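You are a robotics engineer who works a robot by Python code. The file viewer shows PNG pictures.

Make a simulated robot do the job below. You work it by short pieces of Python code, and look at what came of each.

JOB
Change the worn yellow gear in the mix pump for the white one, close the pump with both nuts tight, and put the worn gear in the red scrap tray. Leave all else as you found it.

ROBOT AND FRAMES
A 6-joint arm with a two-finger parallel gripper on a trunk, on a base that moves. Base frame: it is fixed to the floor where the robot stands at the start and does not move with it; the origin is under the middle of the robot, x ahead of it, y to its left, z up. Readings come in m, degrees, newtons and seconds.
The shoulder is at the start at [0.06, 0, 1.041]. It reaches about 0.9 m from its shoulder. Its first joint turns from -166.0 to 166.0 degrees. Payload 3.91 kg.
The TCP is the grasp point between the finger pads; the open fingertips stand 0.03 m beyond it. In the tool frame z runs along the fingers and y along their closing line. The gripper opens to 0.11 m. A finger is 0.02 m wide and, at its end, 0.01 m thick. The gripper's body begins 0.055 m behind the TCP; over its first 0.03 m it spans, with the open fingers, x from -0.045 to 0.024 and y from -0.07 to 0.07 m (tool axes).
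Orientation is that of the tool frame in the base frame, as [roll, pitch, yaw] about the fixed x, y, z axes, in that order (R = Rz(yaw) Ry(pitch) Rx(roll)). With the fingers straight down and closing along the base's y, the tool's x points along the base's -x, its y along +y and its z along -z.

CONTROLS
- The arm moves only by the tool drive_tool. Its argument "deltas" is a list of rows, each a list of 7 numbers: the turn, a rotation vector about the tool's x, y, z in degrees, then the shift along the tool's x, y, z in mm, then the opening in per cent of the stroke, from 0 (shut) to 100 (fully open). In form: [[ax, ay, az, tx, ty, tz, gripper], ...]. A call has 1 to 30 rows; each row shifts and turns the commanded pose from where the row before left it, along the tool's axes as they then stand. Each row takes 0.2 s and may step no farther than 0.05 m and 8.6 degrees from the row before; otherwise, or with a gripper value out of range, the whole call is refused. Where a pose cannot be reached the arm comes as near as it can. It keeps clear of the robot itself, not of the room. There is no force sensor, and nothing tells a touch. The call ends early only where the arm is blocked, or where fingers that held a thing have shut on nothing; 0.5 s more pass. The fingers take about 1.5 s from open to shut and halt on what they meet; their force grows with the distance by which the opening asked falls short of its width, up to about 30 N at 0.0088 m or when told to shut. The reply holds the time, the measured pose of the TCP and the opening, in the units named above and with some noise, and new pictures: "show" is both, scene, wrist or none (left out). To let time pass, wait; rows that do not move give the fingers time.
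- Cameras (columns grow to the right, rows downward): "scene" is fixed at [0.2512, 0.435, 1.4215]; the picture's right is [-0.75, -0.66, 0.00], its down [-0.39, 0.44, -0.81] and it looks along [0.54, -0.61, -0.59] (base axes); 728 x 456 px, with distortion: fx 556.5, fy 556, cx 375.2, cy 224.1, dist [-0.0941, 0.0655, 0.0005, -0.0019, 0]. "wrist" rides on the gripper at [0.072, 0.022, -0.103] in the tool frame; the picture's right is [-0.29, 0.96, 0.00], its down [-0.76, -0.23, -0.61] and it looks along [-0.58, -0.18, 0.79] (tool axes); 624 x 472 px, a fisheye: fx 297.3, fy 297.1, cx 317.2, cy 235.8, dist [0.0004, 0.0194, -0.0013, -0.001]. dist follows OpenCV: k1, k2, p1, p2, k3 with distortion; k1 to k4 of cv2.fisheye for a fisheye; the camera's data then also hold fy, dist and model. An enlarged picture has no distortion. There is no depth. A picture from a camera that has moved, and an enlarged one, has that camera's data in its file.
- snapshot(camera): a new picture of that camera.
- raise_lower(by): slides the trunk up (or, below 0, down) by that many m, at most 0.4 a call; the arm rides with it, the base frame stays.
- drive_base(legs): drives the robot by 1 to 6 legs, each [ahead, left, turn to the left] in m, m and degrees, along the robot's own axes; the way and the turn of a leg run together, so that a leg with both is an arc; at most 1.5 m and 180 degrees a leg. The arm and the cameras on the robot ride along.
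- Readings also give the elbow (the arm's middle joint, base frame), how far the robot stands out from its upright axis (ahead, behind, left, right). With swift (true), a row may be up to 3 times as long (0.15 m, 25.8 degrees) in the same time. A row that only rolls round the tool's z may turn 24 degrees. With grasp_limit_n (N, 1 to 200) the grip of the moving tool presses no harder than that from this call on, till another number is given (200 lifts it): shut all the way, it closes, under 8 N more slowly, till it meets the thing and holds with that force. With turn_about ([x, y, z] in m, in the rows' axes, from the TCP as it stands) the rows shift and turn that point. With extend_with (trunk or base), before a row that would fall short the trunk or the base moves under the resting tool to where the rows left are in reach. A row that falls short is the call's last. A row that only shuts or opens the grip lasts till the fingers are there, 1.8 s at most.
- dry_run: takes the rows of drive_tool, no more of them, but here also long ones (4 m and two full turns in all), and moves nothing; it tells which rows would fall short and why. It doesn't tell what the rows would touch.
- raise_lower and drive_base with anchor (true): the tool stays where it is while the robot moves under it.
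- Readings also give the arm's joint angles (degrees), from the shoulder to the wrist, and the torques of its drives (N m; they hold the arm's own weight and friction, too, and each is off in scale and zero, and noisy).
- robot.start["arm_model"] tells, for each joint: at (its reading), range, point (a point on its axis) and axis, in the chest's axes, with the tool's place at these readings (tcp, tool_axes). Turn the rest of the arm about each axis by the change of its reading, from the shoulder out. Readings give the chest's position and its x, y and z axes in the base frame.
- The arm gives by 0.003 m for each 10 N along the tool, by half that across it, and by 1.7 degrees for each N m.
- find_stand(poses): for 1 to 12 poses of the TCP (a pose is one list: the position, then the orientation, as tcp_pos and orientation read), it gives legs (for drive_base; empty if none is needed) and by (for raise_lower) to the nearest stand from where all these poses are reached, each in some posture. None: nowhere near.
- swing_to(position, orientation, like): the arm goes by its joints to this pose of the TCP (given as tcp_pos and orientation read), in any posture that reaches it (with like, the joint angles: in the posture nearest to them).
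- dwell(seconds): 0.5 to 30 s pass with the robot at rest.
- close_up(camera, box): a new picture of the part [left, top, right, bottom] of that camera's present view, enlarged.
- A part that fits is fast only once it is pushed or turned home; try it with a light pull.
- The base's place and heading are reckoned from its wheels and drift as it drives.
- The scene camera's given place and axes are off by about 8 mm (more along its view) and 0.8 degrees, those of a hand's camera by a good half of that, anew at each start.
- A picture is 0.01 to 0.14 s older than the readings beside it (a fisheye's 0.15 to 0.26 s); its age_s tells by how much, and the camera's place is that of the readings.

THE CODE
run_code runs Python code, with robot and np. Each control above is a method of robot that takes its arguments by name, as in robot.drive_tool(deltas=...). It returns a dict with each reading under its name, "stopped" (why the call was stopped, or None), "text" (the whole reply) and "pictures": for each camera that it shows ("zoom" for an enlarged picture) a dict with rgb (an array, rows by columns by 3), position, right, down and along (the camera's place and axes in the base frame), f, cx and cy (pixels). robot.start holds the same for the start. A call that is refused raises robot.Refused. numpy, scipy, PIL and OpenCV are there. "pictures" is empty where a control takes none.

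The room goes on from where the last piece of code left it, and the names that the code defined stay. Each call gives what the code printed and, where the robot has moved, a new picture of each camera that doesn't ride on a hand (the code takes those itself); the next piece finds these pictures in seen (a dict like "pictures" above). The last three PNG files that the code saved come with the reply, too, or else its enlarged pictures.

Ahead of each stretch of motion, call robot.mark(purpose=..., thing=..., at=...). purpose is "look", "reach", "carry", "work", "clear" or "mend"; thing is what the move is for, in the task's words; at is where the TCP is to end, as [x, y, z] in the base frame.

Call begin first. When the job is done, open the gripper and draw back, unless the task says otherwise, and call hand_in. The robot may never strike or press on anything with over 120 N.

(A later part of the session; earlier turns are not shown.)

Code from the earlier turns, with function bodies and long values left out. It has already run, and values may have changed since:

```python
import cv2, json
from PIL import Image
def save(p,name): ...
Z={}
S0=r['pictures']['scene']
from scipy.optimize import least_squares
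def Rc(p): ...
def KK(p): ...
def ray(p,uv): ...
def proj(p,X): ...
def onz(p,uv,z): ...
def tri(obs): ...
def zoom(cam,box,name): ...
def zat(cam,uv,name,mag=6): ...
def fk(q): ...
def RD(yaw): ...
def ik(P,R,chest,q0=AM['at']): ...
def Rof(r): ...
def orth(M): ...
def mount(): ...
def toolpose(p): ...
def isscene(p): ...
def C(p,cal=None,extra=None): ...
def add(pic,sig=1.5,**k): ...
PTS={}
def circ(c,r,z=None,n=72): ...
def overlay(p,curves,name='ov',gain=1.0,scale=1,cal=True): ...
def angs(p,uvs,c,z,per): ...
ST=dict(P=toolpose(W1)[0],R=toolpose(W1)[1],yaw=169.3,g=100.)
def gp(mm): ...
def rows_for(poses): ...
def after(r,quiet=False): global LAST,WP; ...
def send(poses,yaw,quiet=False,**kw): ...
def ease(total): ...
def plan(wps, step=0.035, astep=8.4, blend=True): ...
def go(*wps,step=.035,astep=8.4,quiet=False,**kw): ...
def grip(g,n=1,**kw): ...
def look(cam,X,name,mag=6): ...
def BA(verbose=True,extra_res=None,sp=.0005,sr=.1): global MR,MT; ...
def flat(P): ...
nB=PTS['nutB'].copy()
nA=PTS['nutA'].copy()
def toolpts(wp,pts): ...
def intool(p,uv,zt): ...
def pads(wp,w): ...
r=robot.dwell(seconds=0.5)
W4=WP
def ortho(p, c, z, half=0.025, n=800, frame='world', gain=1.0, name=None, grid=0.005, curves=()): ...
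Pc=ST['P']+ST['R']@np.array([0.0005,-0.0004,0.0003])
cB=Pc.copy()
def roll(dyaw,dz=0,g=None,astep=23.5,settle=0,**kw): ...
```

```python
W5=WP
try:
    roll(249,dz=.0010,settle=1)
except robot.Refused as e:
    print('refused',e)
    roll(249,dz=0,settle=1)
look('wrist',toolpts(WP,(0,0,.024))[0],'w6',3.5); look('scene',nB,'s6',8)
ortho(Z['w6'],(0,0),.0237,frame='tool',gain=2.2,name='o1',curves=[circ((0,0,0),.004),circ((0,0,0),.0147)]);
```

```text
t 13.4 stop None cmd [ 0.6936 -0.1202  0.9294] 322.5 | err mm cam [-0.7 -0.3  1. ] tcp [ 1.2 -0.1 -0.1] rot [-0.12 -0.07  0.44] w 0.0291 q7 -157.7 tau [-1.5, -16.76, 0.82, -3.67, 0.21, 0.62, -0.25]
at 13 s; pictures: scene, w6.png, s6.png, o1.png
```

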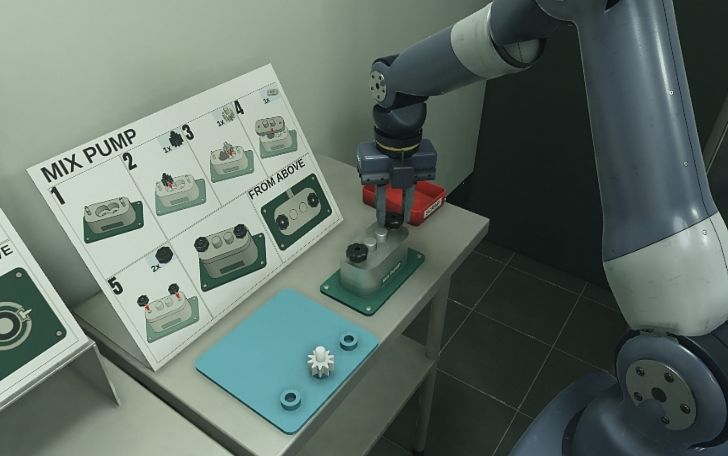

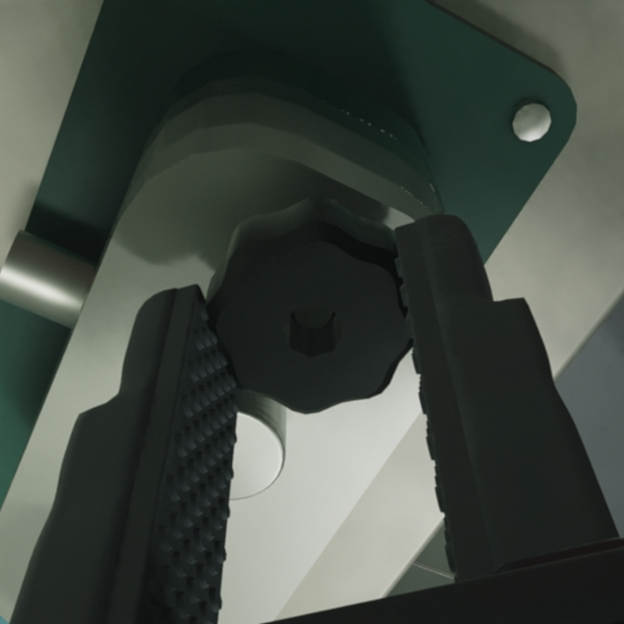

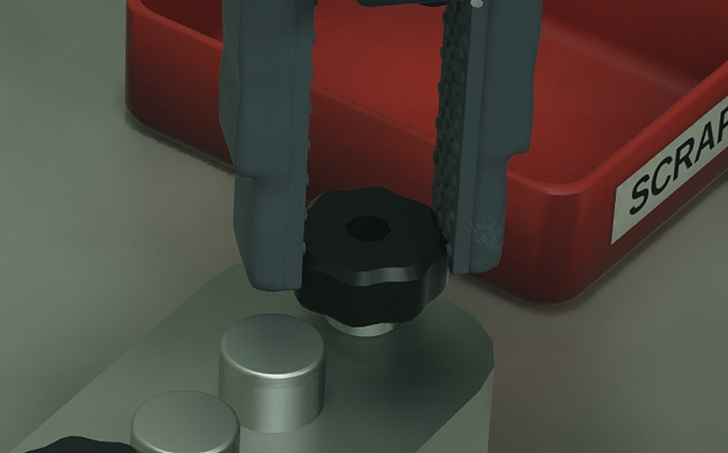

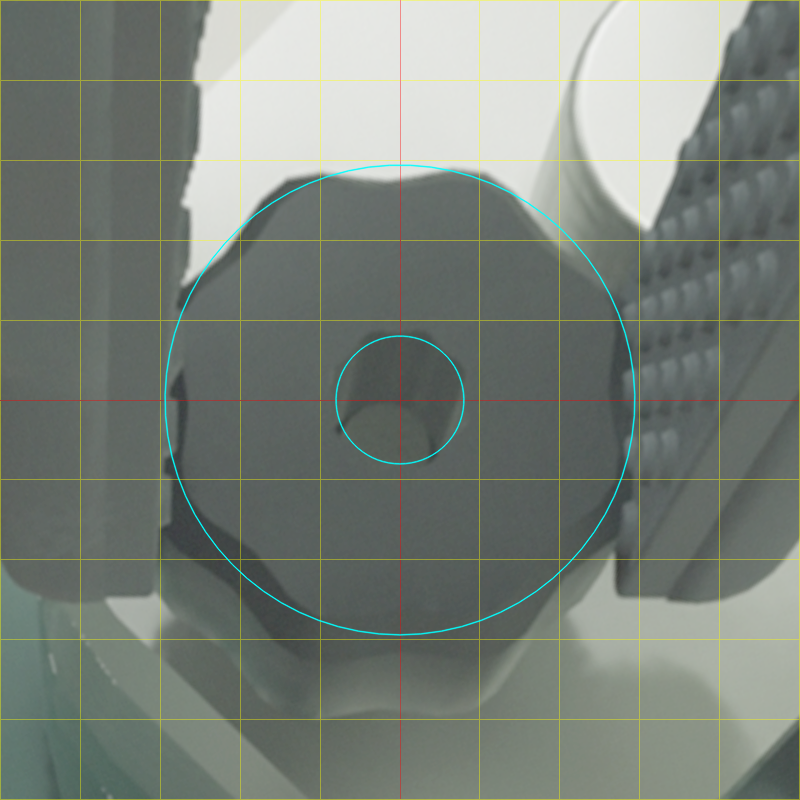

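```python
W6=WP
def height(p,uv,xy):
    q=C(p); s=least_squares(lambda z: proj(q,[xy[0],xy[1],z[0]])-uv,[.9]); return round(s.x[0],5),s.fun.round(1)
print(height(Z['s0_nuts'],(511,49),nB),height(Z['s6'],(367.5,228),nB))
def rewarp(p,ref):
    M=KK(ref)@np.linalg.inv(KK(p)); return cv2.warpAffine(p['rgb'],M[:2],ref['rgb'].shape[1::-1],flags=cv2.INTER_CUBIC)
def strip(names,X,half=110,gain=2.,sc=2,name='strip',ref=None):
    ref=Z[ref or names[-1]]; c=proj(C(ref),X).round().astype(int); ims=[]
    for n in names:
        M=KK(ref)@np.linalg.inv(KK(Z[n])); M=np.array([[sc,0,-sc*(c[0]-half)],[0,sc,-sc*(c[1]-half)],[0,0,1.]])@M
        im=cv2.warpAffine(Z[n]['rgb'],M[:2],(2*half*sc,2*half*sc),flags=cv2.INTER_CUBIC)
        ims.append((255*(im/255.)**(1/gain)).astype(np.uint8))
    Image.fromarray(np.hstack(ims)).save(name+'.png')
    print('px per mm of height',sc*(proj(C(ref),X)-proj(C(ref),X+np.array([0,0,.001]))))
strip(['s0_nuts','s5','s6'],nB-[0,0,.005])
```

```text
(np.float64(0.9048), array([0.6, 0. ])) (np.float64(0.90575), array([0.8, 0.1]))
px per mm of height [-0.4876  8.0882]
at 13 s; pictures: strip.png
```

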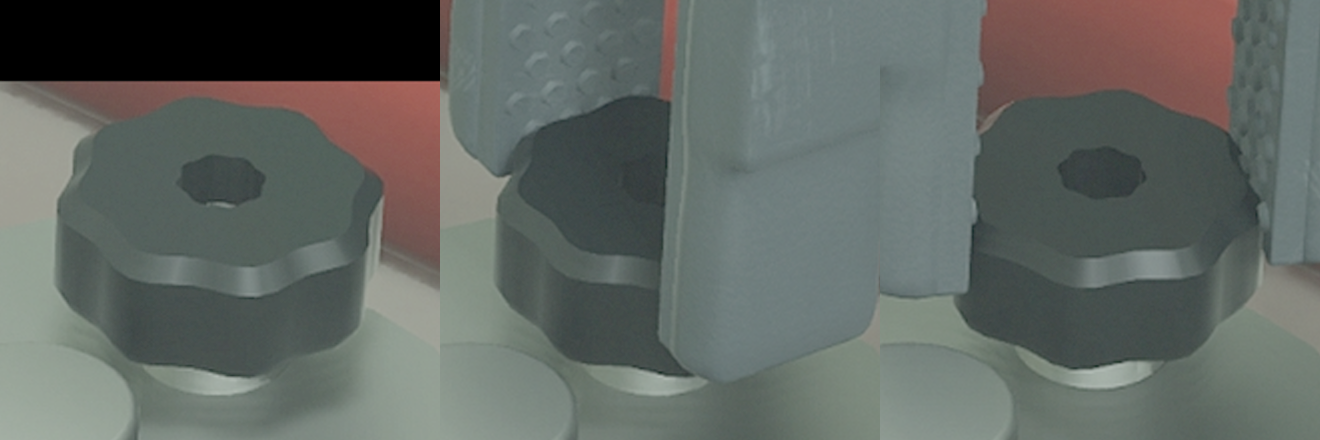

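```python
send([(ST['P']+[0,0,.0015],ST['R'],0)]*2,ST['yaw'])
look('scene',nB,'s7',8)
def track(name,X,ref='s0_nuts',Xref=None,rad=(30,20),search=60):
    # template match of the nut's top hole; returns its height over the stud's axis
    Xref=PTS['nutB'] if Xref is None else Xref
    a=cv2.cvtColor(rewarp(Z[ref],Z[name]),cv2.COLOR_RGB2GRAY).astype(np.float32); b=cv2.cvtColor(Z[name]['rgb'],cv2.COLOR_RGB2GRAY).astype(np.float32)
    a=cv2.GaussianBlur(a,(0,0),1);b=cv2.GaussianBlur(b,(0,0),1)
    c0=proj(C(Z[name]),Xref); c=c0.round().astype(int)
    T=a[c[1]-rad[1]:c[1]+rad[1]+1,c[0]-rad[0]:c[0]+rad[0]+1]
    x0=max(c[0]-rad[0]-15,0);y0=max(c[1]-rad[1]-search,0)
    m=cv2.matchTemplate(b[y0:c[1]+rad[1]+12,x0:c[0]+rad[0]+16],T,cv2.TM_CCOEFF_NORMED)
    _,mv,_,(i,j)=cv2.minMaxLoc(m)
    sub=lambda l,m_,r:(l-r)/(2*(l-2*m_+r))
    di=sub(*m[j,i-1:i+2]) if 0<i<m.shape[1]-1 else 0; dj=sub(*m[j-1:j+2,i]) if 0<j<m.shape[0]-1 else 0
    uv=np.array([x0+i+di+rad[0],y0+j+dj+rad[1]])+c0-c
    z,res=height(Z[name],uv,Xref); print(name,'rise mm',round((z-Xref[2])*1000,2),'side px',res,'score',round(mv,2)); return z-Xref[2]
track('s6',nB);track('s7',nB)
strip(['s0_nuts','s6','s7'],nB-[0,0,.005])
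```

```text
t 13.8 stop None cmd [ 0.6936 -0.1202  0.9309] 322.5 | err mm cam [-0.8 -0.3 -0.4] tcp [ 1.2 -0.1 -1.6] rot [-0.18 -0.06  0.46] w 0.0291 q7 -157.7 tau [-1.64, -17.38, 0.54, -4.21, 0.16, 0.54, -0.19]
s6 rise mm 0.77 side px [-0. -0.] score 0.91
s7 rise mm 0.78 side px [0. 0.] score 0.91
px per mm of height [-0.4876  8.0882]
at 14 s; pictures: scene, s7.png, strip.png
```

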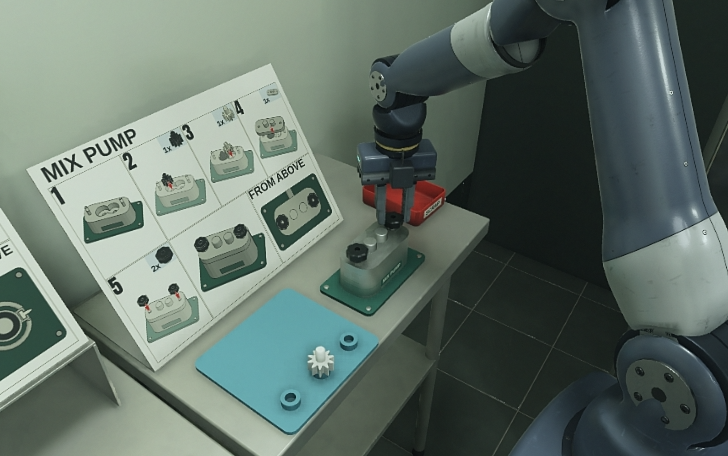

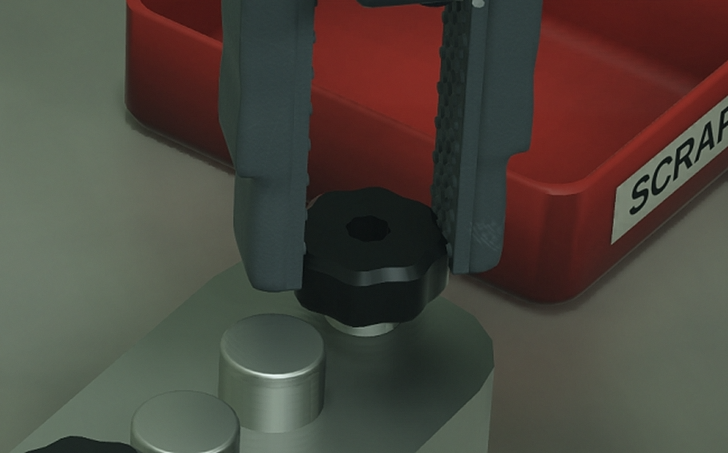

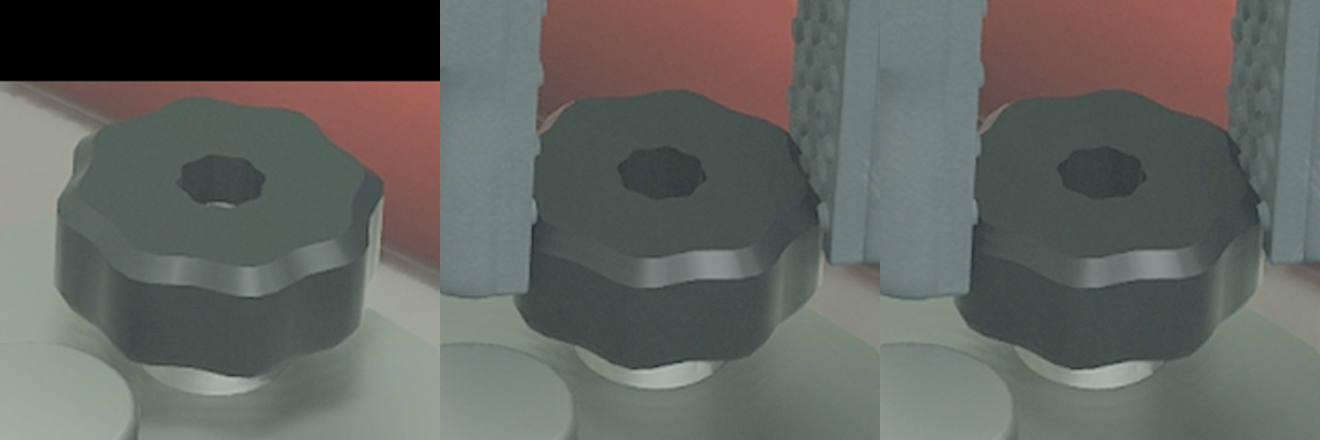

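```python
def toolrel(name,zt=.0237,gain=2.2):
    look('wrist',toolpts(WP,(0,0,.024))[0],name,3.5)
    ortho(Z[name],(0,0),zt,frame='tool',gain=gain,name='o_'+name,n=600,curves=[circ((0,0,0),.004),circ((0,0,0),.0147)])
grip(gp(42),quiet=True)
look('scene',nB,'s8',8); track('s8',nB)
roll(-315,dz=0.9286-ST['P'][2])
grip(0)
look('scene',nB,'s9',8); track('s9',nB)
roll(315,dz=.0028,settle=1)
look('scene',nB,'s10',8); track('s10',nB)
toolrel('w10')
strip(['s8','s9','s10'],nB-[0,0,.005])
```

```text
s8 rise mm 0.76 side px [0. 0.] score 0.91
t 17.9 stop None cmd [ 0.6936 -0.1202  0.9286] 7.5 | err mm cam [ 0.4 -1.3  0.8] tcp [ 0.2 -0.6  0.1] rot [-0.34  0.11 -0.05] w 0.0422 q7 158.1 tau [-0.07, -16.52, 0.85, -5.33, -0.04, -0.29, -0.23]
t 18.4 stop None cmd [ 0.6936 -0.1202  0.9286] 7.5 | err mm cam [ 0.  -1.4  0.8] tcp [-0.3 -0.7  0.2] rot [-0.33  0.11 -0.02] w 0.0293 q7 158.0 tau [-1.63, -15.28, 0.59, -5.04, 0.13, -0.13, -0.07]
s9 rise mm 7.79 side px [-13.1  -0.8] score 0.34
t 21.8 stop None cmd [ 0.6936 -0.1202  0.9314] 322.5 | err mm cam [ 0.8 -0.1 -1.5] tcp [ 1.1 -0.3 -1. ] rot [-0.21 -0.13  0.26] w 0.0292 q7 -157.3 tau [-2.09, -16.58, 0.49, -4.07, 0.38, 0.28, -0.15]
s10 rise mm 1.84 side px [-0.3 -0. ] score 0.91
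px per mm of height [-0.4876  8.0882]
at 22 s; pictures: scene, w10.png, o_w10.png, strip.png
```

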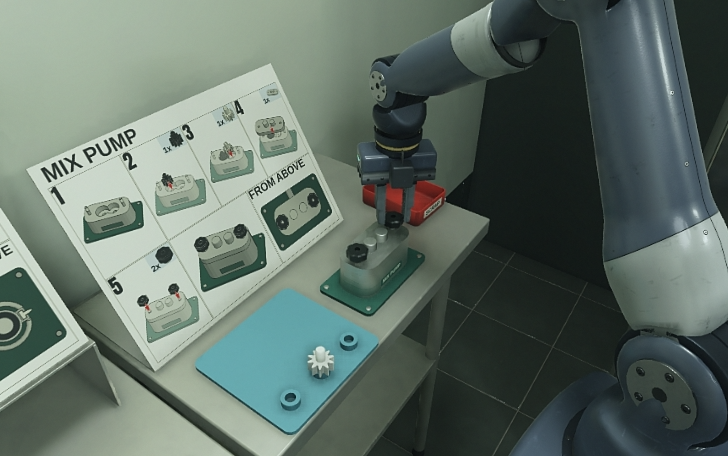

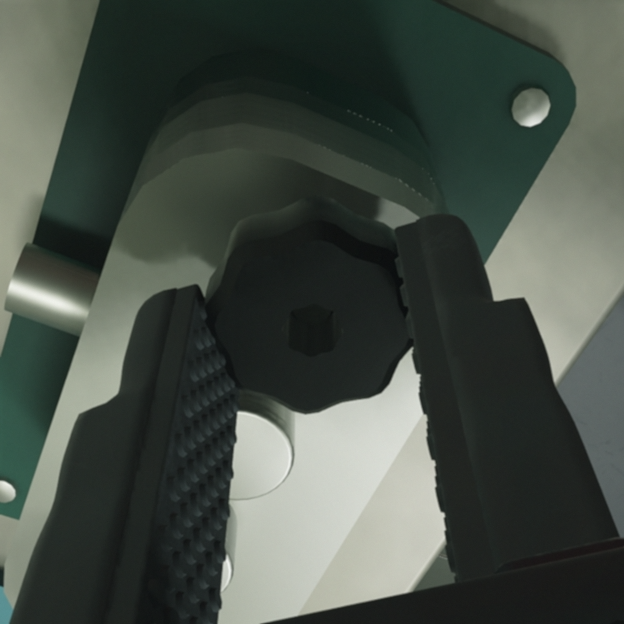

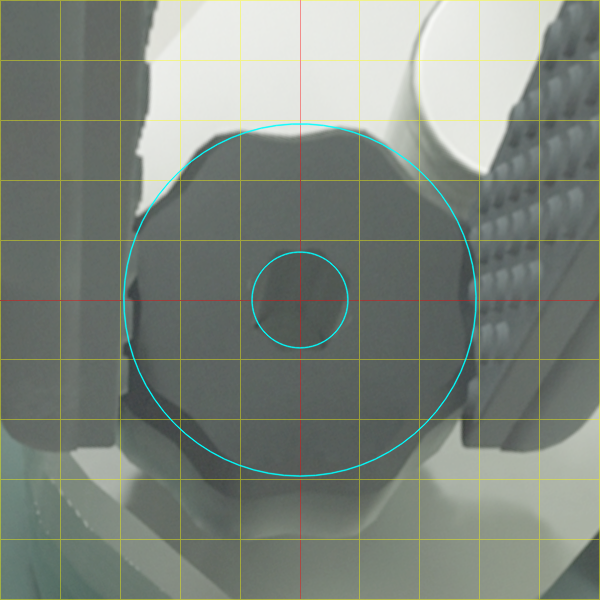

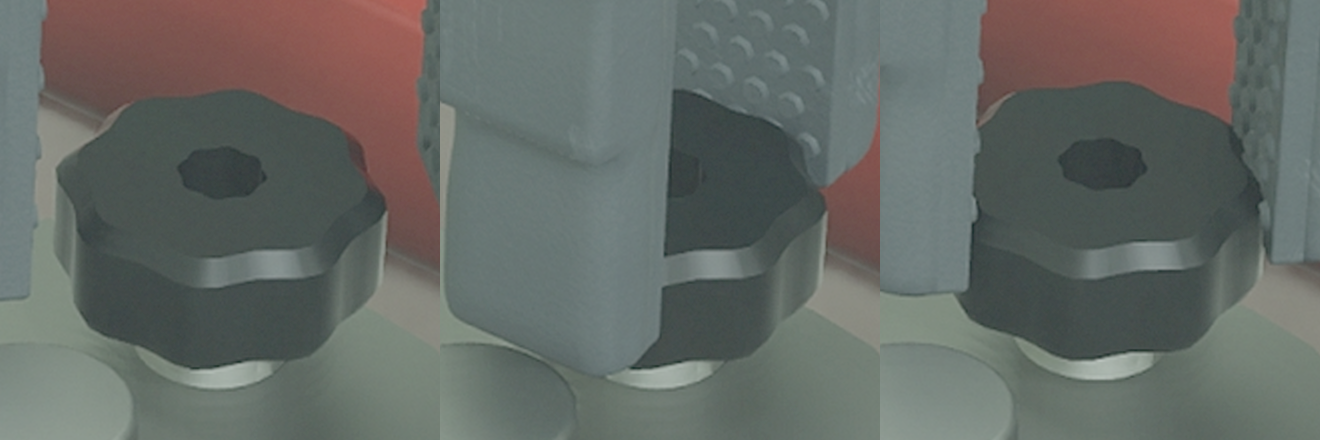

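```python
W10=WP
grip(gp(42),quiet=True)
look('scene',nB,'s11',8); track('s11',nB)
roll(-315,dz=0.9286-ST['P'][2])
grip(0)
roll(315,dz=.0034,settle=1)
look('scene',nB,'s12',8); track('s12',nB)
toolrel('w12')
strip(['s10','s11','s12'],nB-[0,0,.005])
```

```text
s11 rise mm 1.85 side px [0. 0.] score 0.91
t 25.8 stop None cmd [ 0.6936 -0.1202  0.9286] 7.5 | err mm cam [-0.8 -0.9 -1. ] tcp [-1.6 -0.4  0.6] rot [ 0.    0.28 -0.1 ] w 0.0423 q7 157.8 tau [-0.7, -15.33, 0.76, -5.32, 0.11, -0.46, -0.16]
t 26.5 stop None cmd [ 0.6936 -0.1202  0.9286] 7.5 | err mm cam [ 0.2 -0.8  0.3] tcp [-0.2 -0.4  0.6] rot [-0.35  0.07 -0.21] w 0.0292 q7 158.1 tau [-1.56, -15.15, 0.77, -4.79, 0.4, -0.19, -0.12]
t 29.9 stop None cmd [ 0.6936 -0.1202  0.932 ] 322.5 | err mm cam [ 0.2  0.1 -3.1] tcp [ 0.8  0.1 -2. ] rot [-0.01  0.28  0.11] w 0.0291 q7 -157.4 tau [-1.54, -17.62, 0.51, -7.26, 0.1, -0.54, -0.15]
s12 rise mm 2.95 side px [0.1 0. ] score 0.92
px per mm of height [-0.4876  8.0882]
at 30 s; pictures: scene, w12.png, o_w12.png, strip.png
```

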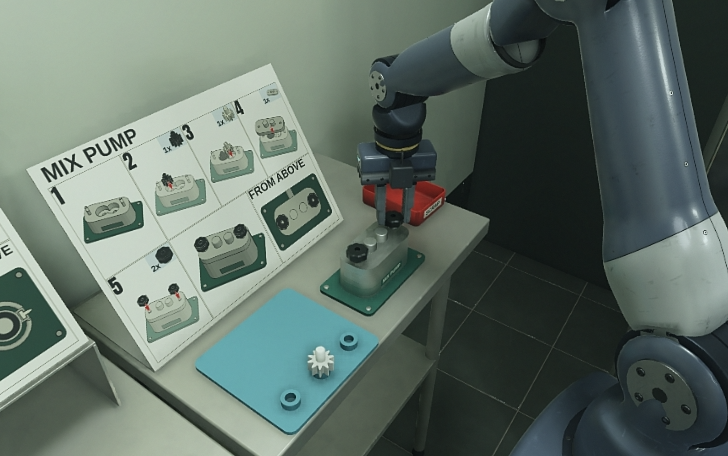

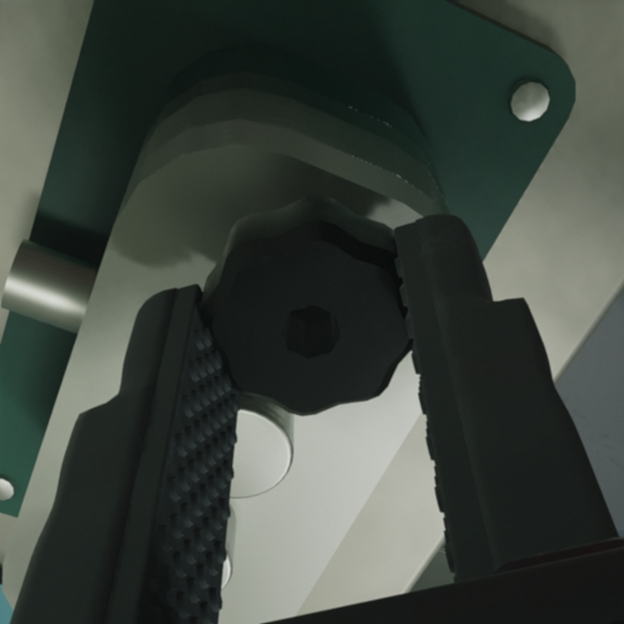

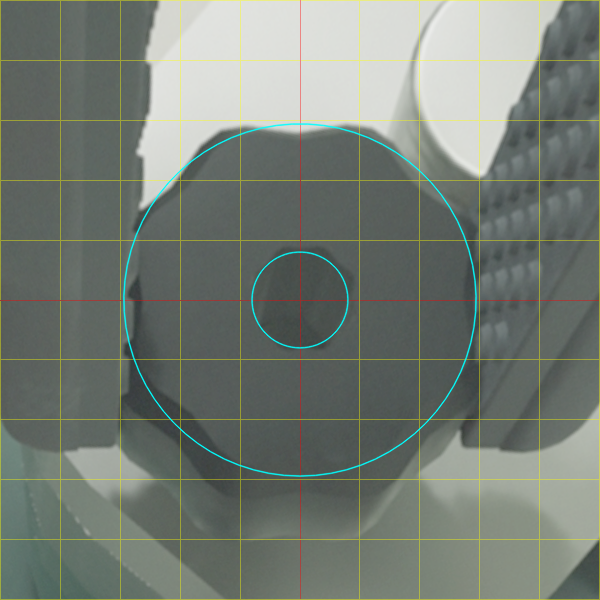

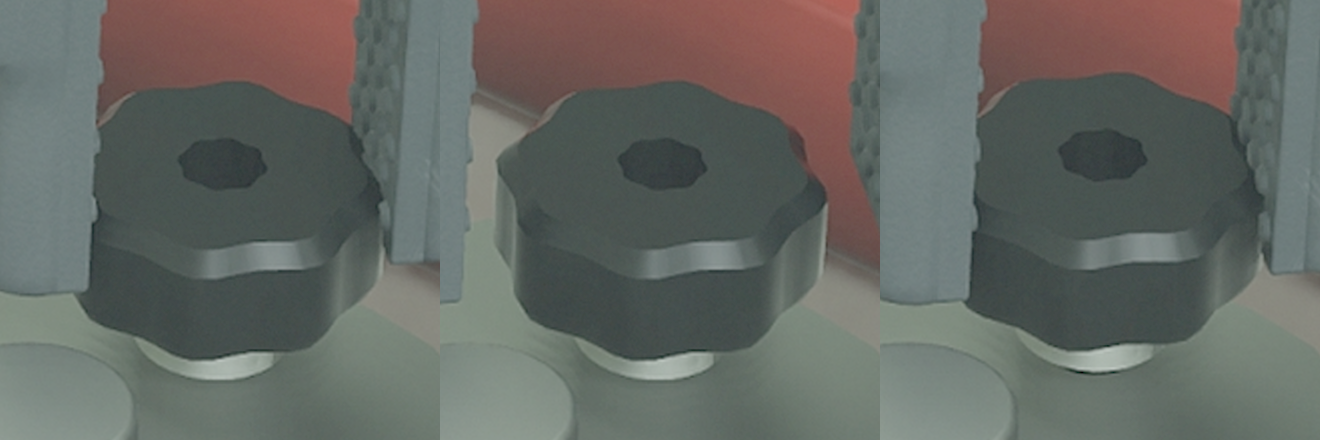

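```python
W12=WP
prev=.00295; turnedB=294+315*2
for k in range(3):
    grip(gp(42),quiet=True)
    roll(-315,dz=0.9286+max(0,prev-.003)-ST['P'][2],quiet=True)
    r=grip(0,quiet=True)
    assert abs(r['grip_width']-.0292)<.001, r['grip_width']
    r=roll(315,dz=.0034,settle=1); turnedB+=315
    look('scene',nB,f'sB{k}',8); h=track(f'sB{k}',nB)
    d=h-prev; prev=h
    if abs(d-.00109)>.0003 or r['stopped']: break
toolrel('w13')
strip(['s12',f'sB{k}'],nB-[0,0,.005]); print(k,turnedB)
```

```text
t 38.0 stop None cmd [ 0.6936 -0.1202  0.932 ] 322.5 | err mm cam [ 0.4  0.1 -2.1] tcp [ 0.7 -0.2 -2.1] rot [-0.09  0.26  0.2 ] w 0.0294 q7 -157.4 tau [-1.73, -17.85, 0.78, -5.73, 0.29, -0.03, -0.16]
sB0 rise mm 4.02 side px [-0.1 -0. ] score 0.91
t 45.9 stop None cmd [ 0.6936 -0.1202  0.933 ] 322.5 | err mm cam [-0.3  0.4 -2.7] tcp [ 0.4 -0.3 -1.6] rot [-0.08 -0.06  0.34] w 0.0293 q7 -157.6 tau [-0.93, -15.88, 0.78, -4.49, 0.32, 0.6, -0.18]
sB1 rise mm 6.23 side px [-0.3 -0. ] score 0.92
px per mm of height [-0.4876  8.0882]
1 1554
at 46 s; pictures: scene, w13.png, o_w13.png, strip.png
```

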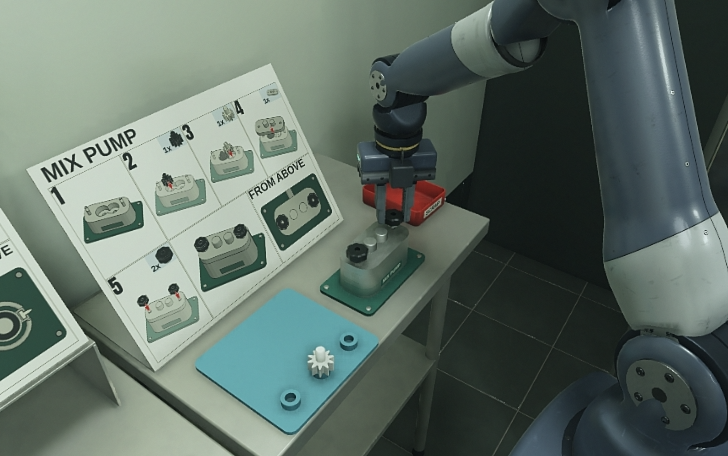

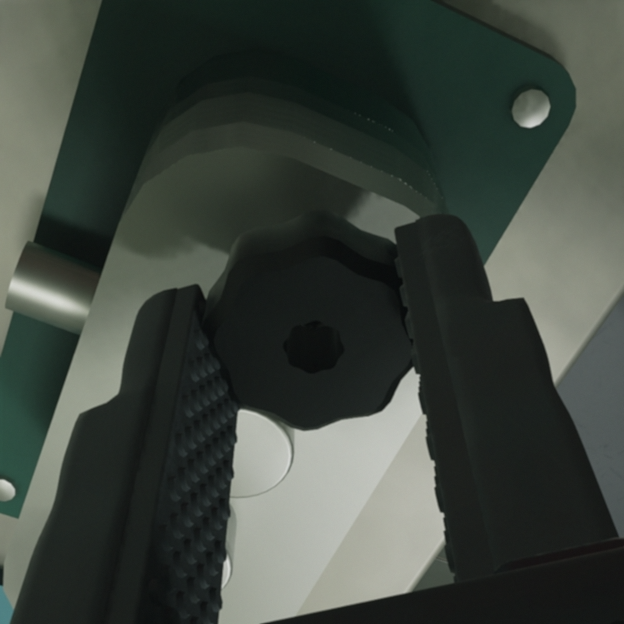

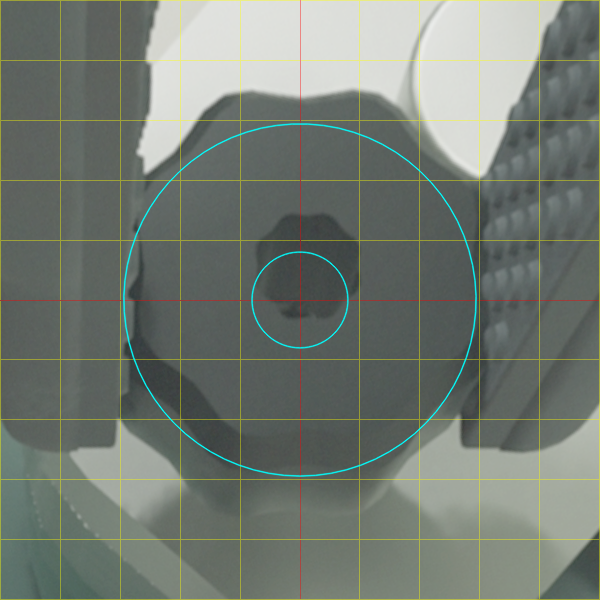

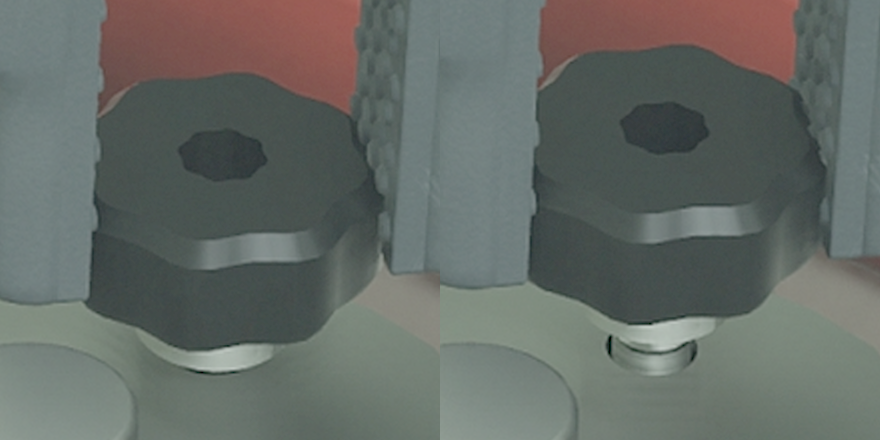

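```python
W13=WP
print(onz(C(S0),[(290,289),(379,339),(293,435),(195,364)],.828))
robot.mark(purpose='carry',thing='right nut',at=[0.665,0.062,0.868])
r=send([(ST['P']+[0,0,dz],ST['R'],0) for dz in (.002,.004)],ST['yaw'])
look('scene',nB,'s14',8); h=track('s14',nB)
if h>.008:
    r=send([(ST['P']+[0,0,dz],ST['R'],0) for dz in (.004,.010,.018,.024,.024)],ST['yaw'])
    look('scene',nB,'s15',8)
    toolrel('w15',zt=.0205)
```

```text
[[0.7509 0.049  0.828 ]
 [0.5852 0.0303 0.828 ]
 [0.559  0.2125 0.828 ]
 [0.7323 0.2318 0.828 ]]
t 46.5 stop None cmd [ 0.6936 -0.1202  0.937 ] 322.5 | err mm cam [ 0.3  1.3 -3. ] tcp [ 0.7 -0.4 -2.3] rot [-0.09  0.01  0.33] w 0.0293 q7 -157.4 tau [-2.42, -16.67, 0.71, -4.52, 0.44, 0.54, -0.12]
s14 rise mm 8.9 side px [0.1 0. ] score 0.92
t 47.6 stop None cmd [ 0.6936 -0.1202  0.961 ] 322.5 | err mm cam [-0.3  0.7 -2.4] tcp [ 0.4  1.3 -0.6] rot [0.14 0.11 0.07] w 0.0293 q7 -157.3 tau [-0.75, -15.51, 0.5, -5.64, -0.08, -0.18, -0.12]
at 48 s; pictures: scene, s15.png, w15.png, o_w15.png
```

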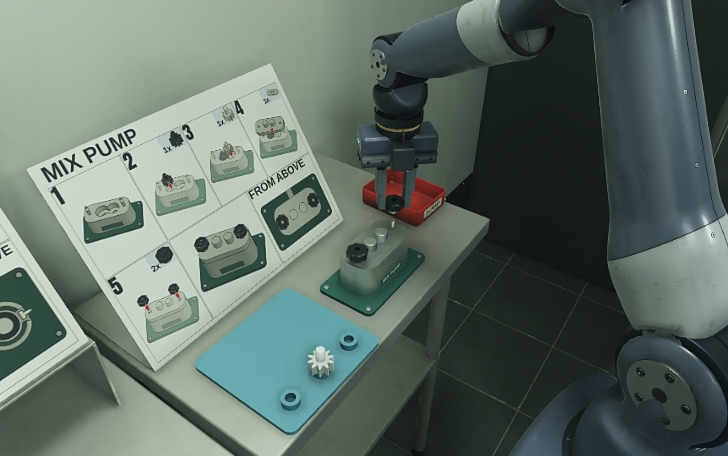

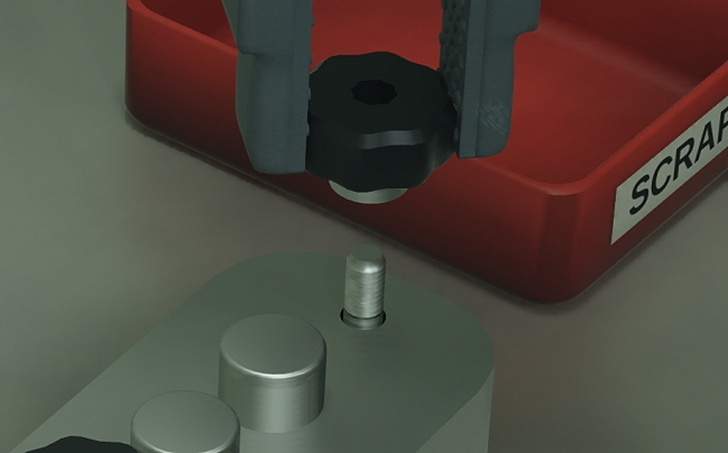

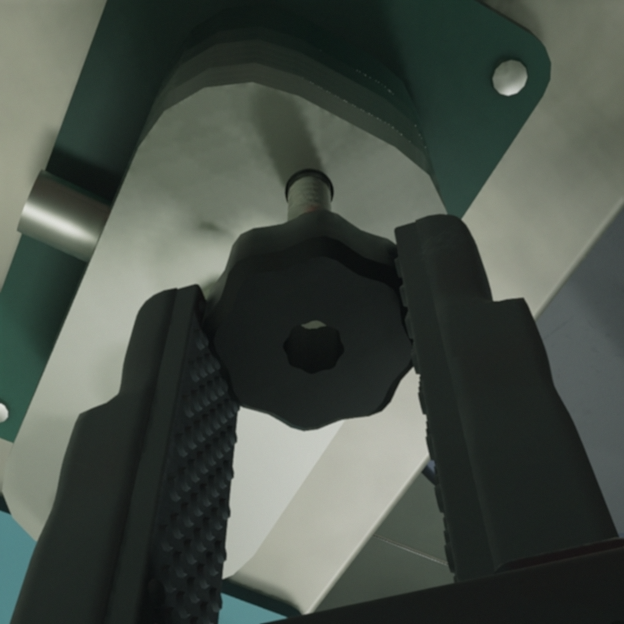

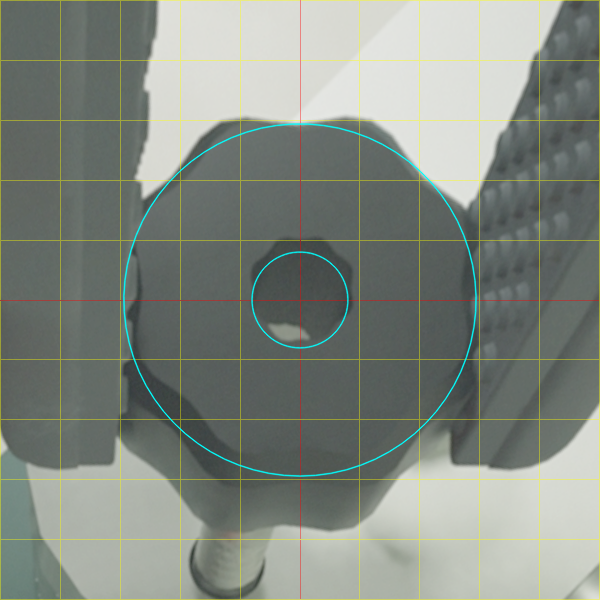

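```python
W15=WP
print('cover top',height(Z['s15'],(363.5,315),nB),'stud top',height(Z['s15'],(366.5,255),nB))
r1=PTS['ring1']
overlay(Z['s0_gear'],[circ(r1,.012),circ(r1,.012,.8284),circ(r1,.0068),circ(PTS['gearW'],.005),circ(PTS['gearW'],.0175,.8545),circ(PTS['gearW'],.0175,.8384),circ(PTS['gearW'],.0065,.8545)],scale=2)
m=C(Z['mat'])
e_front=onz(m,[(606,182),(380,419)],.8284); e_right=onz(m,[(375,26),(603,156)],.8284); e_back=onz(m,[(348,27),(105,228)],.8284); e_left=onz(m,[(105,248),(350,421)],.8284)
vv=e_front[1]-e_front[0]; vv/=np.linalg.norm(vv); uu=np.array([vv[1],-vv[0],0]); print(np.degrees(np.arctan2(uu[1],uu[0])))
M0=uu*(e_front@uu).mean()+vv*(e_right@vv).mean(); print(M0,(e_back-M0)@uu,(e_left-M0)@vv)
for n in ('ring1','gearW','ring2'): print(n,(PTS[n]-M0)@uu,(PTS[n]-M0)@vv)
pc=(nA+nB)/2
ortho(Z['pump'],pc,.8850,half=.075,grid=.01,name='o1',gain=1.5);
```

```text
cover top (np.float64(0.8841), array([-0.4, -0. ])) stud top (np.float64(0.8991), array([0.2, 0. ]))
5.982406208289533
[0.5813 0.0293 0.    ] [0.1778 0.1731] [0.1886 0.1856]
ring1 0.032029112356101556 0.03320818740057806
gearW 0.031133833684528735 0.09272674583034156
ring2 0.030222848120259157 0.15225075945448868
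at 48 s; pictures: ov.png, o1.png
```

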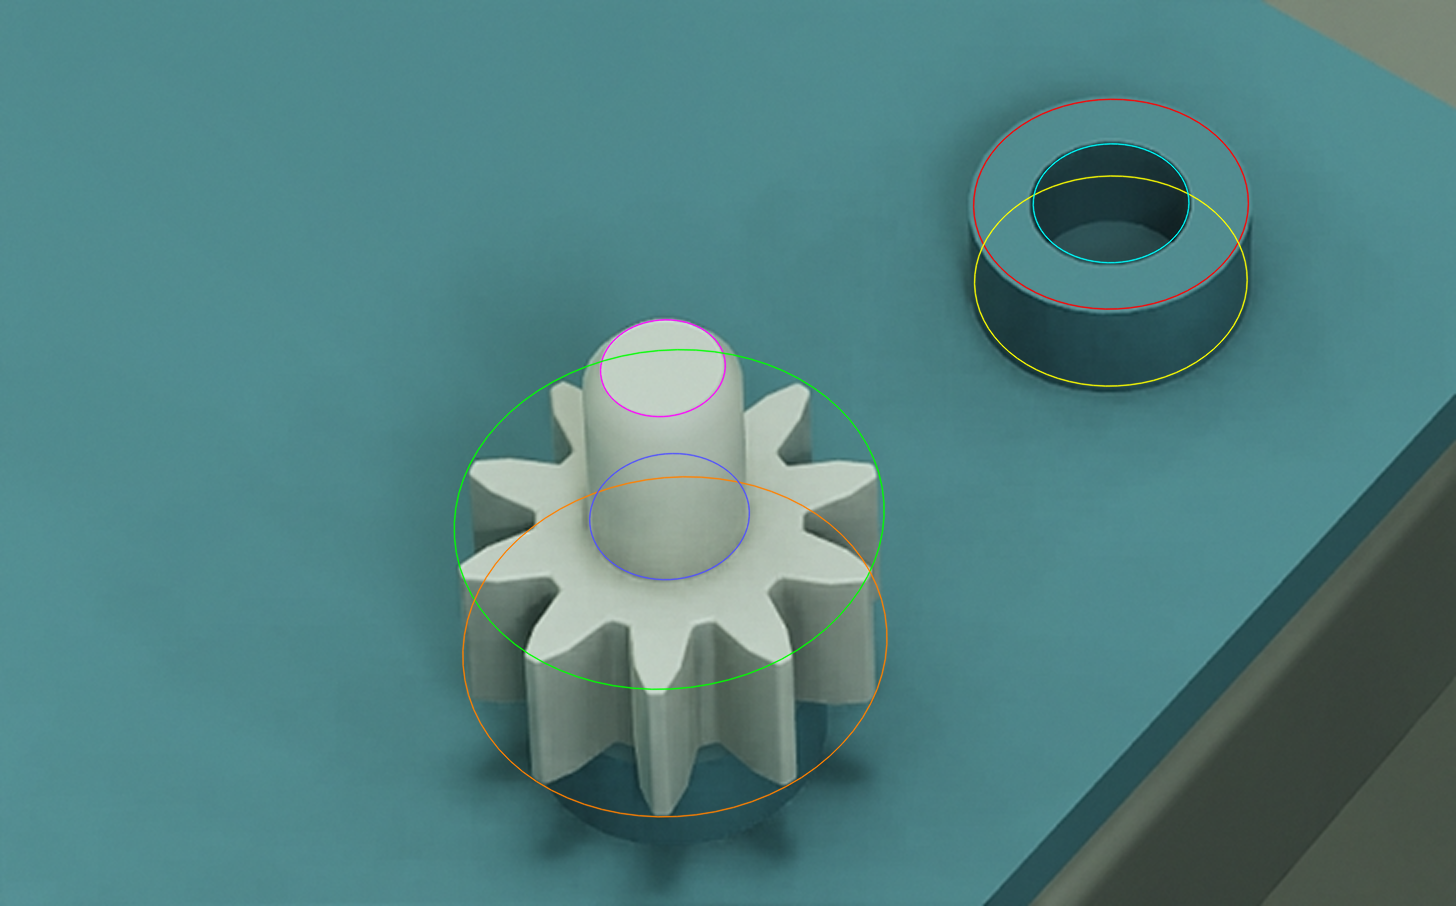

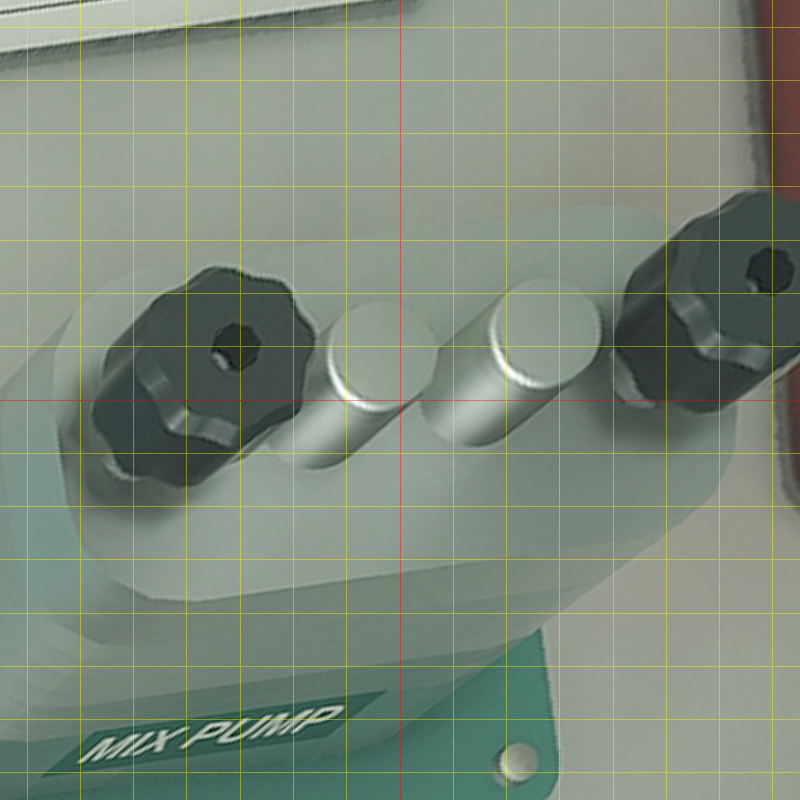

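```python
def matp(u,v,z): return M0+uu*u+vv*v+np.array([0,0,z])
def smooth_path(wps,rad=.03,n=6):
    # round the corners of a polyline of (pos,yaw,g)
    A=[np.r_[ST['P'],ST['yaw'],ST['g']]]+[np.r_[w[0],w[1],w[2]].astype(float) for w in wps]; out=[]
    for i in range(1,len(A)-1):
        l0=np.linalg.norm((A[i]-A[i-1])[:3]);l1=np.linalg.norm((A[i+1]-A[i])[:3])
        a=A[i]+(A[i-1]-A[i])*min(rad/l0,.45); b=A[i]+(A[i+1]-A[i])*min(rad/l1,.45)
        for t in np.linspace(0,1,n): out.append((1-t)**2*a+2*t*(1-t)*A[i]+t*t*b)
    out.append(A[-1]); return [(o[:3],o[3],o[4]) for o in out]
def flow(*wps,rad=.03,step=.035,astep=8.4,settle=0,**kw):
    ps=plan(smooth_path(wps,rad),step,astep); return send(ps+[ps[-1]]*settle,wps[-1][1],**kw)
spB=matp(.074,.026,0); print(spB)
yawB=187.
robot.mark(purpose='carry',thing='right nut',at=[float(spB[0]),float(spB[1]),0.8675])
wps=[(spB+[0.003,-0.012,.965],200,0),(spB+[0,0,.885],yawB,0)]
try: flow(*wps,astep=20,settle=1)
except robot.Refused as e:
    print('refused:',e); flow(*wps,settle=1)
W16=WP; save(WP,'w16.png')
look('scene',spB+[0,0,.85],'s16',7); toolrel('w16',zt=.0200)
```

```text
[0.6522 0.0629 0.    ]
refused: row 1 steps farther than a row can; nothing moved
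t 51.9 stop None cmd [0.6522 0.0629 0.885 ] 187.0 | err mm cam [-2.2 -1.4 -2. ] tcp [-0.7 -2.7 -0.3] rot [0.03 0.26 0.17] w 0.0293 q7 0.9 tau [-0.88, -15.19, 0.57, -3.67, -0.03, -0.07, -0.12]
at 52 s; pictures: scene, s16.png, w16.png, o_w16.png
```

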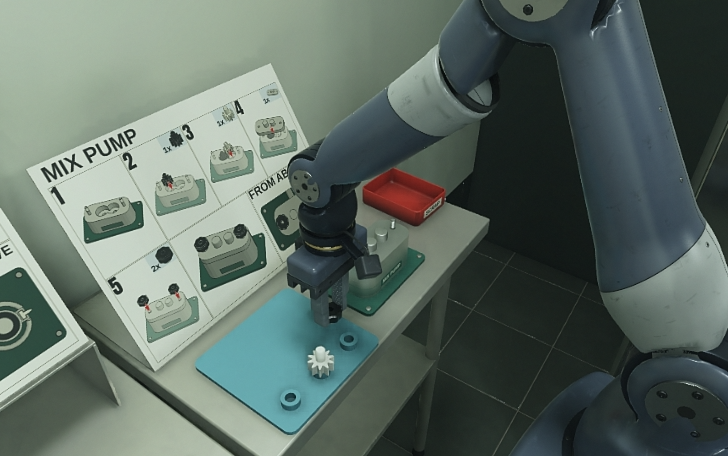

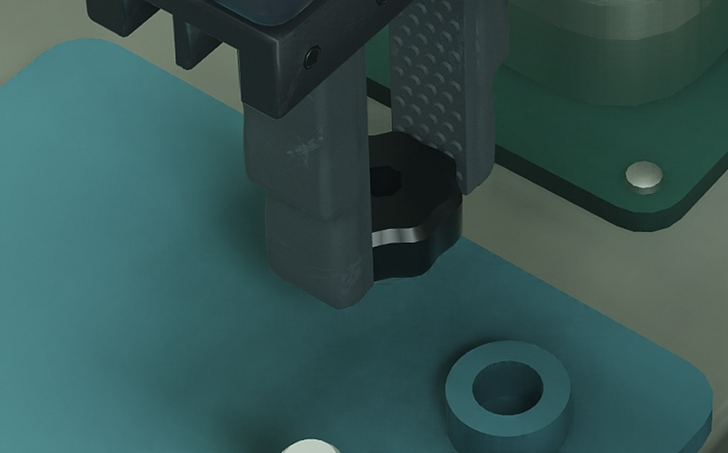

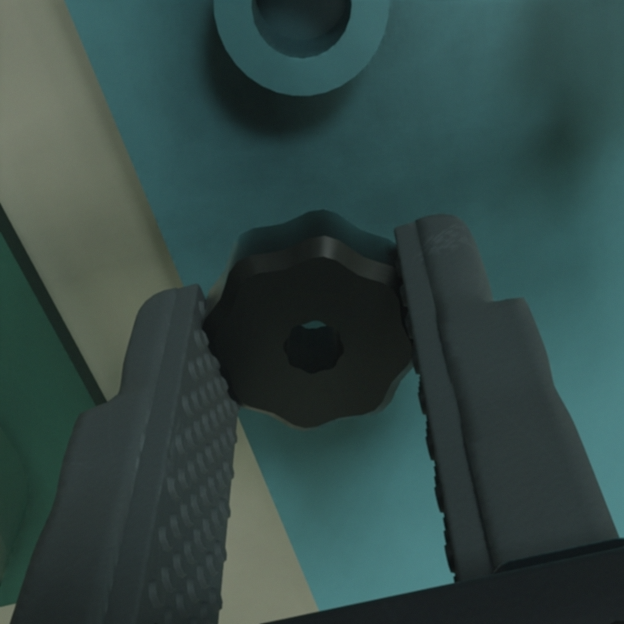

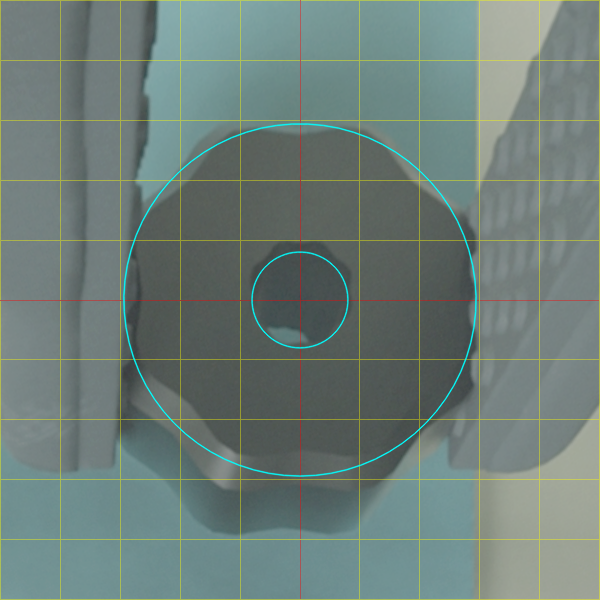

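```python
print(proj(C(WP),PTS['gearW']))
look('wrist',PTS['gearW']-[0,0,.01],'w16_gear',5); look('wrist',PTS['ring1'],'w16_ring',5)
send([(spB+[0,0,z],ST['R'],0) for z in (.879,.873,.869,.8678,.8678)],ST['yaw'])
look('scene',spB+[0,0,.85],'s17',7)
grip(gp(46),n=2)
look('scene',spB+[0,0,.85],'s18',7)
W18=WP; toolrel('w18',zt=.0200)
strip(['s16','s17','s18'],spB+[0,0,.845])
```

```text
[463.3394  89.9067]
t 53.1 stop None cmd [0.6522 0.0629 0.8678] 187.0 | err mm cam [-1.6  2.  -1.2] tcp [-1.6 -0.2 -0.6] rot [-0.06  0.38  0.25] w 0.0293 q7 1.0 tau [-0.34, -13.61, 0.49, -3.03, -0.15, -0.41, -0.11]
t 53.9 stop None cmd [0.6522 0.0629 0.8678] 187.0 | err mm cam [-2.4  0.9 -2.2] tcp [-0.9 -0.3 -2.3] rot [0.01 0.32 0.23] w 0.0462 q7 1.0 tau [-0.58, -15.73, 0.74, -4.26, 0.01, -0.17, -0.17]
px per mm of height [0.2066 6.8895]
at 54 s; pictures: scene, w18.png, o_w18.png, strip.png
```

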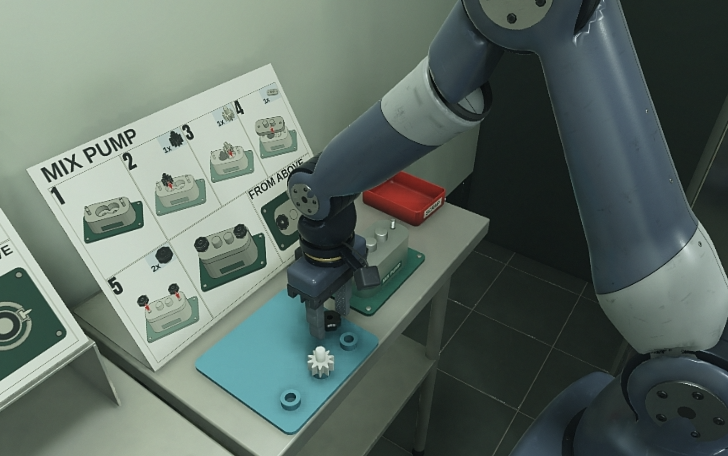

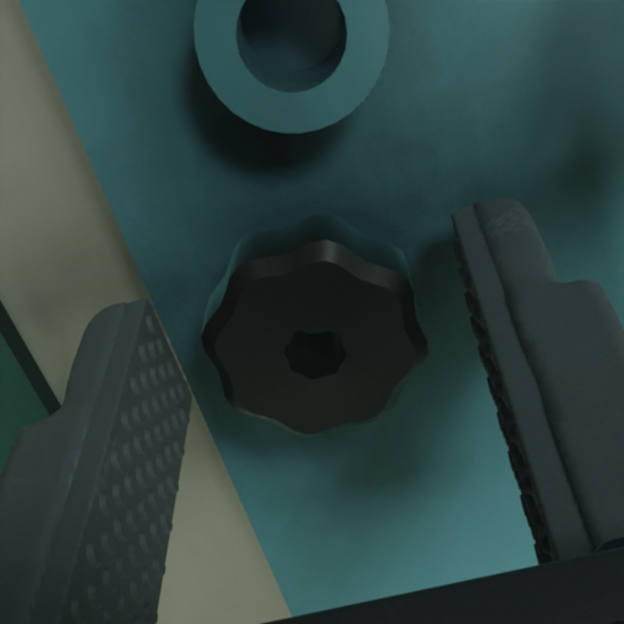

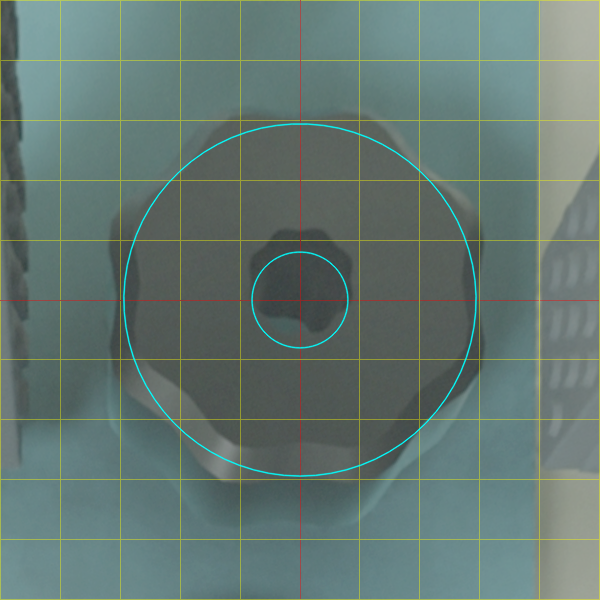

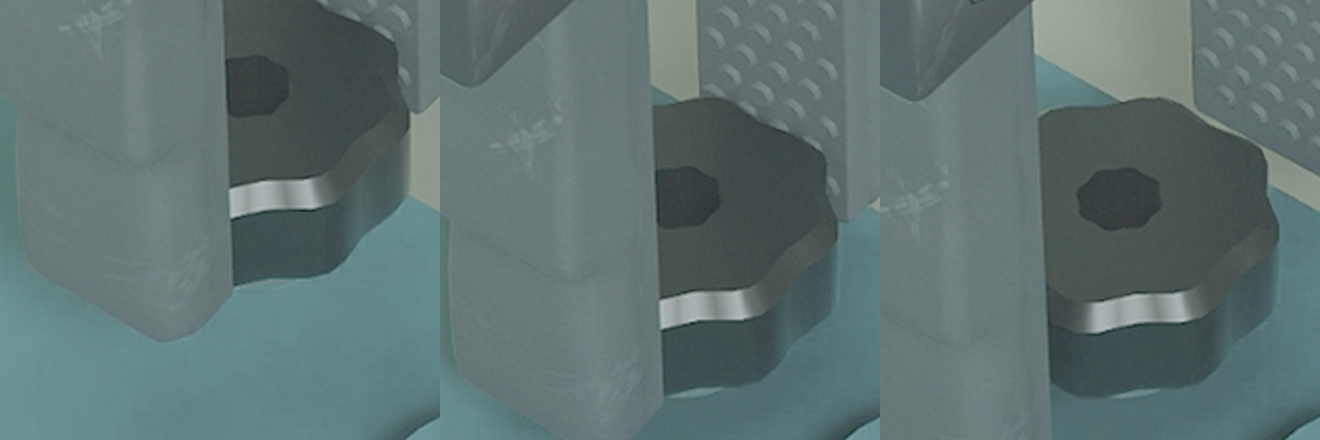

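```python
robot.mark(purpose='reach',thing='left nut',at=[float(nA[0]),float(nA[1]),0.929])
flow((spB+[0,0,.952],150,gp(46)),([nA[0],nA[1],.955],40,gp(46)),([nA[0],nA[1],.943],29.5,gp(46)),settle=2)
W19=WP
look('wrist',nA,'w19',3.5); look('scene',nA,'s19',8)
ortho(Z['w19'],(0,0),.943-.9048,frame='tool',gain=2.2,name='o1',n=600,curves=[circ((0,0,0),.004),circ((0,0,0),.0147)]);
```

```text
t 58.4 stop None cmd [ 0.6797 -0.0244  0.943 ] 29.5 | err mm cam [-0.7  0.2 -0.5] tcp [-1.5  0.3 -0.7] rot [0.05 0.15 0.05] w 0.0462 q7 147.1 tau [-0.99, -15.01, 1.14, -5.05, -0.03, -0.3, -0.23]
at 58 s; pictures: scene, w19.png, s19.png, o1.png
```

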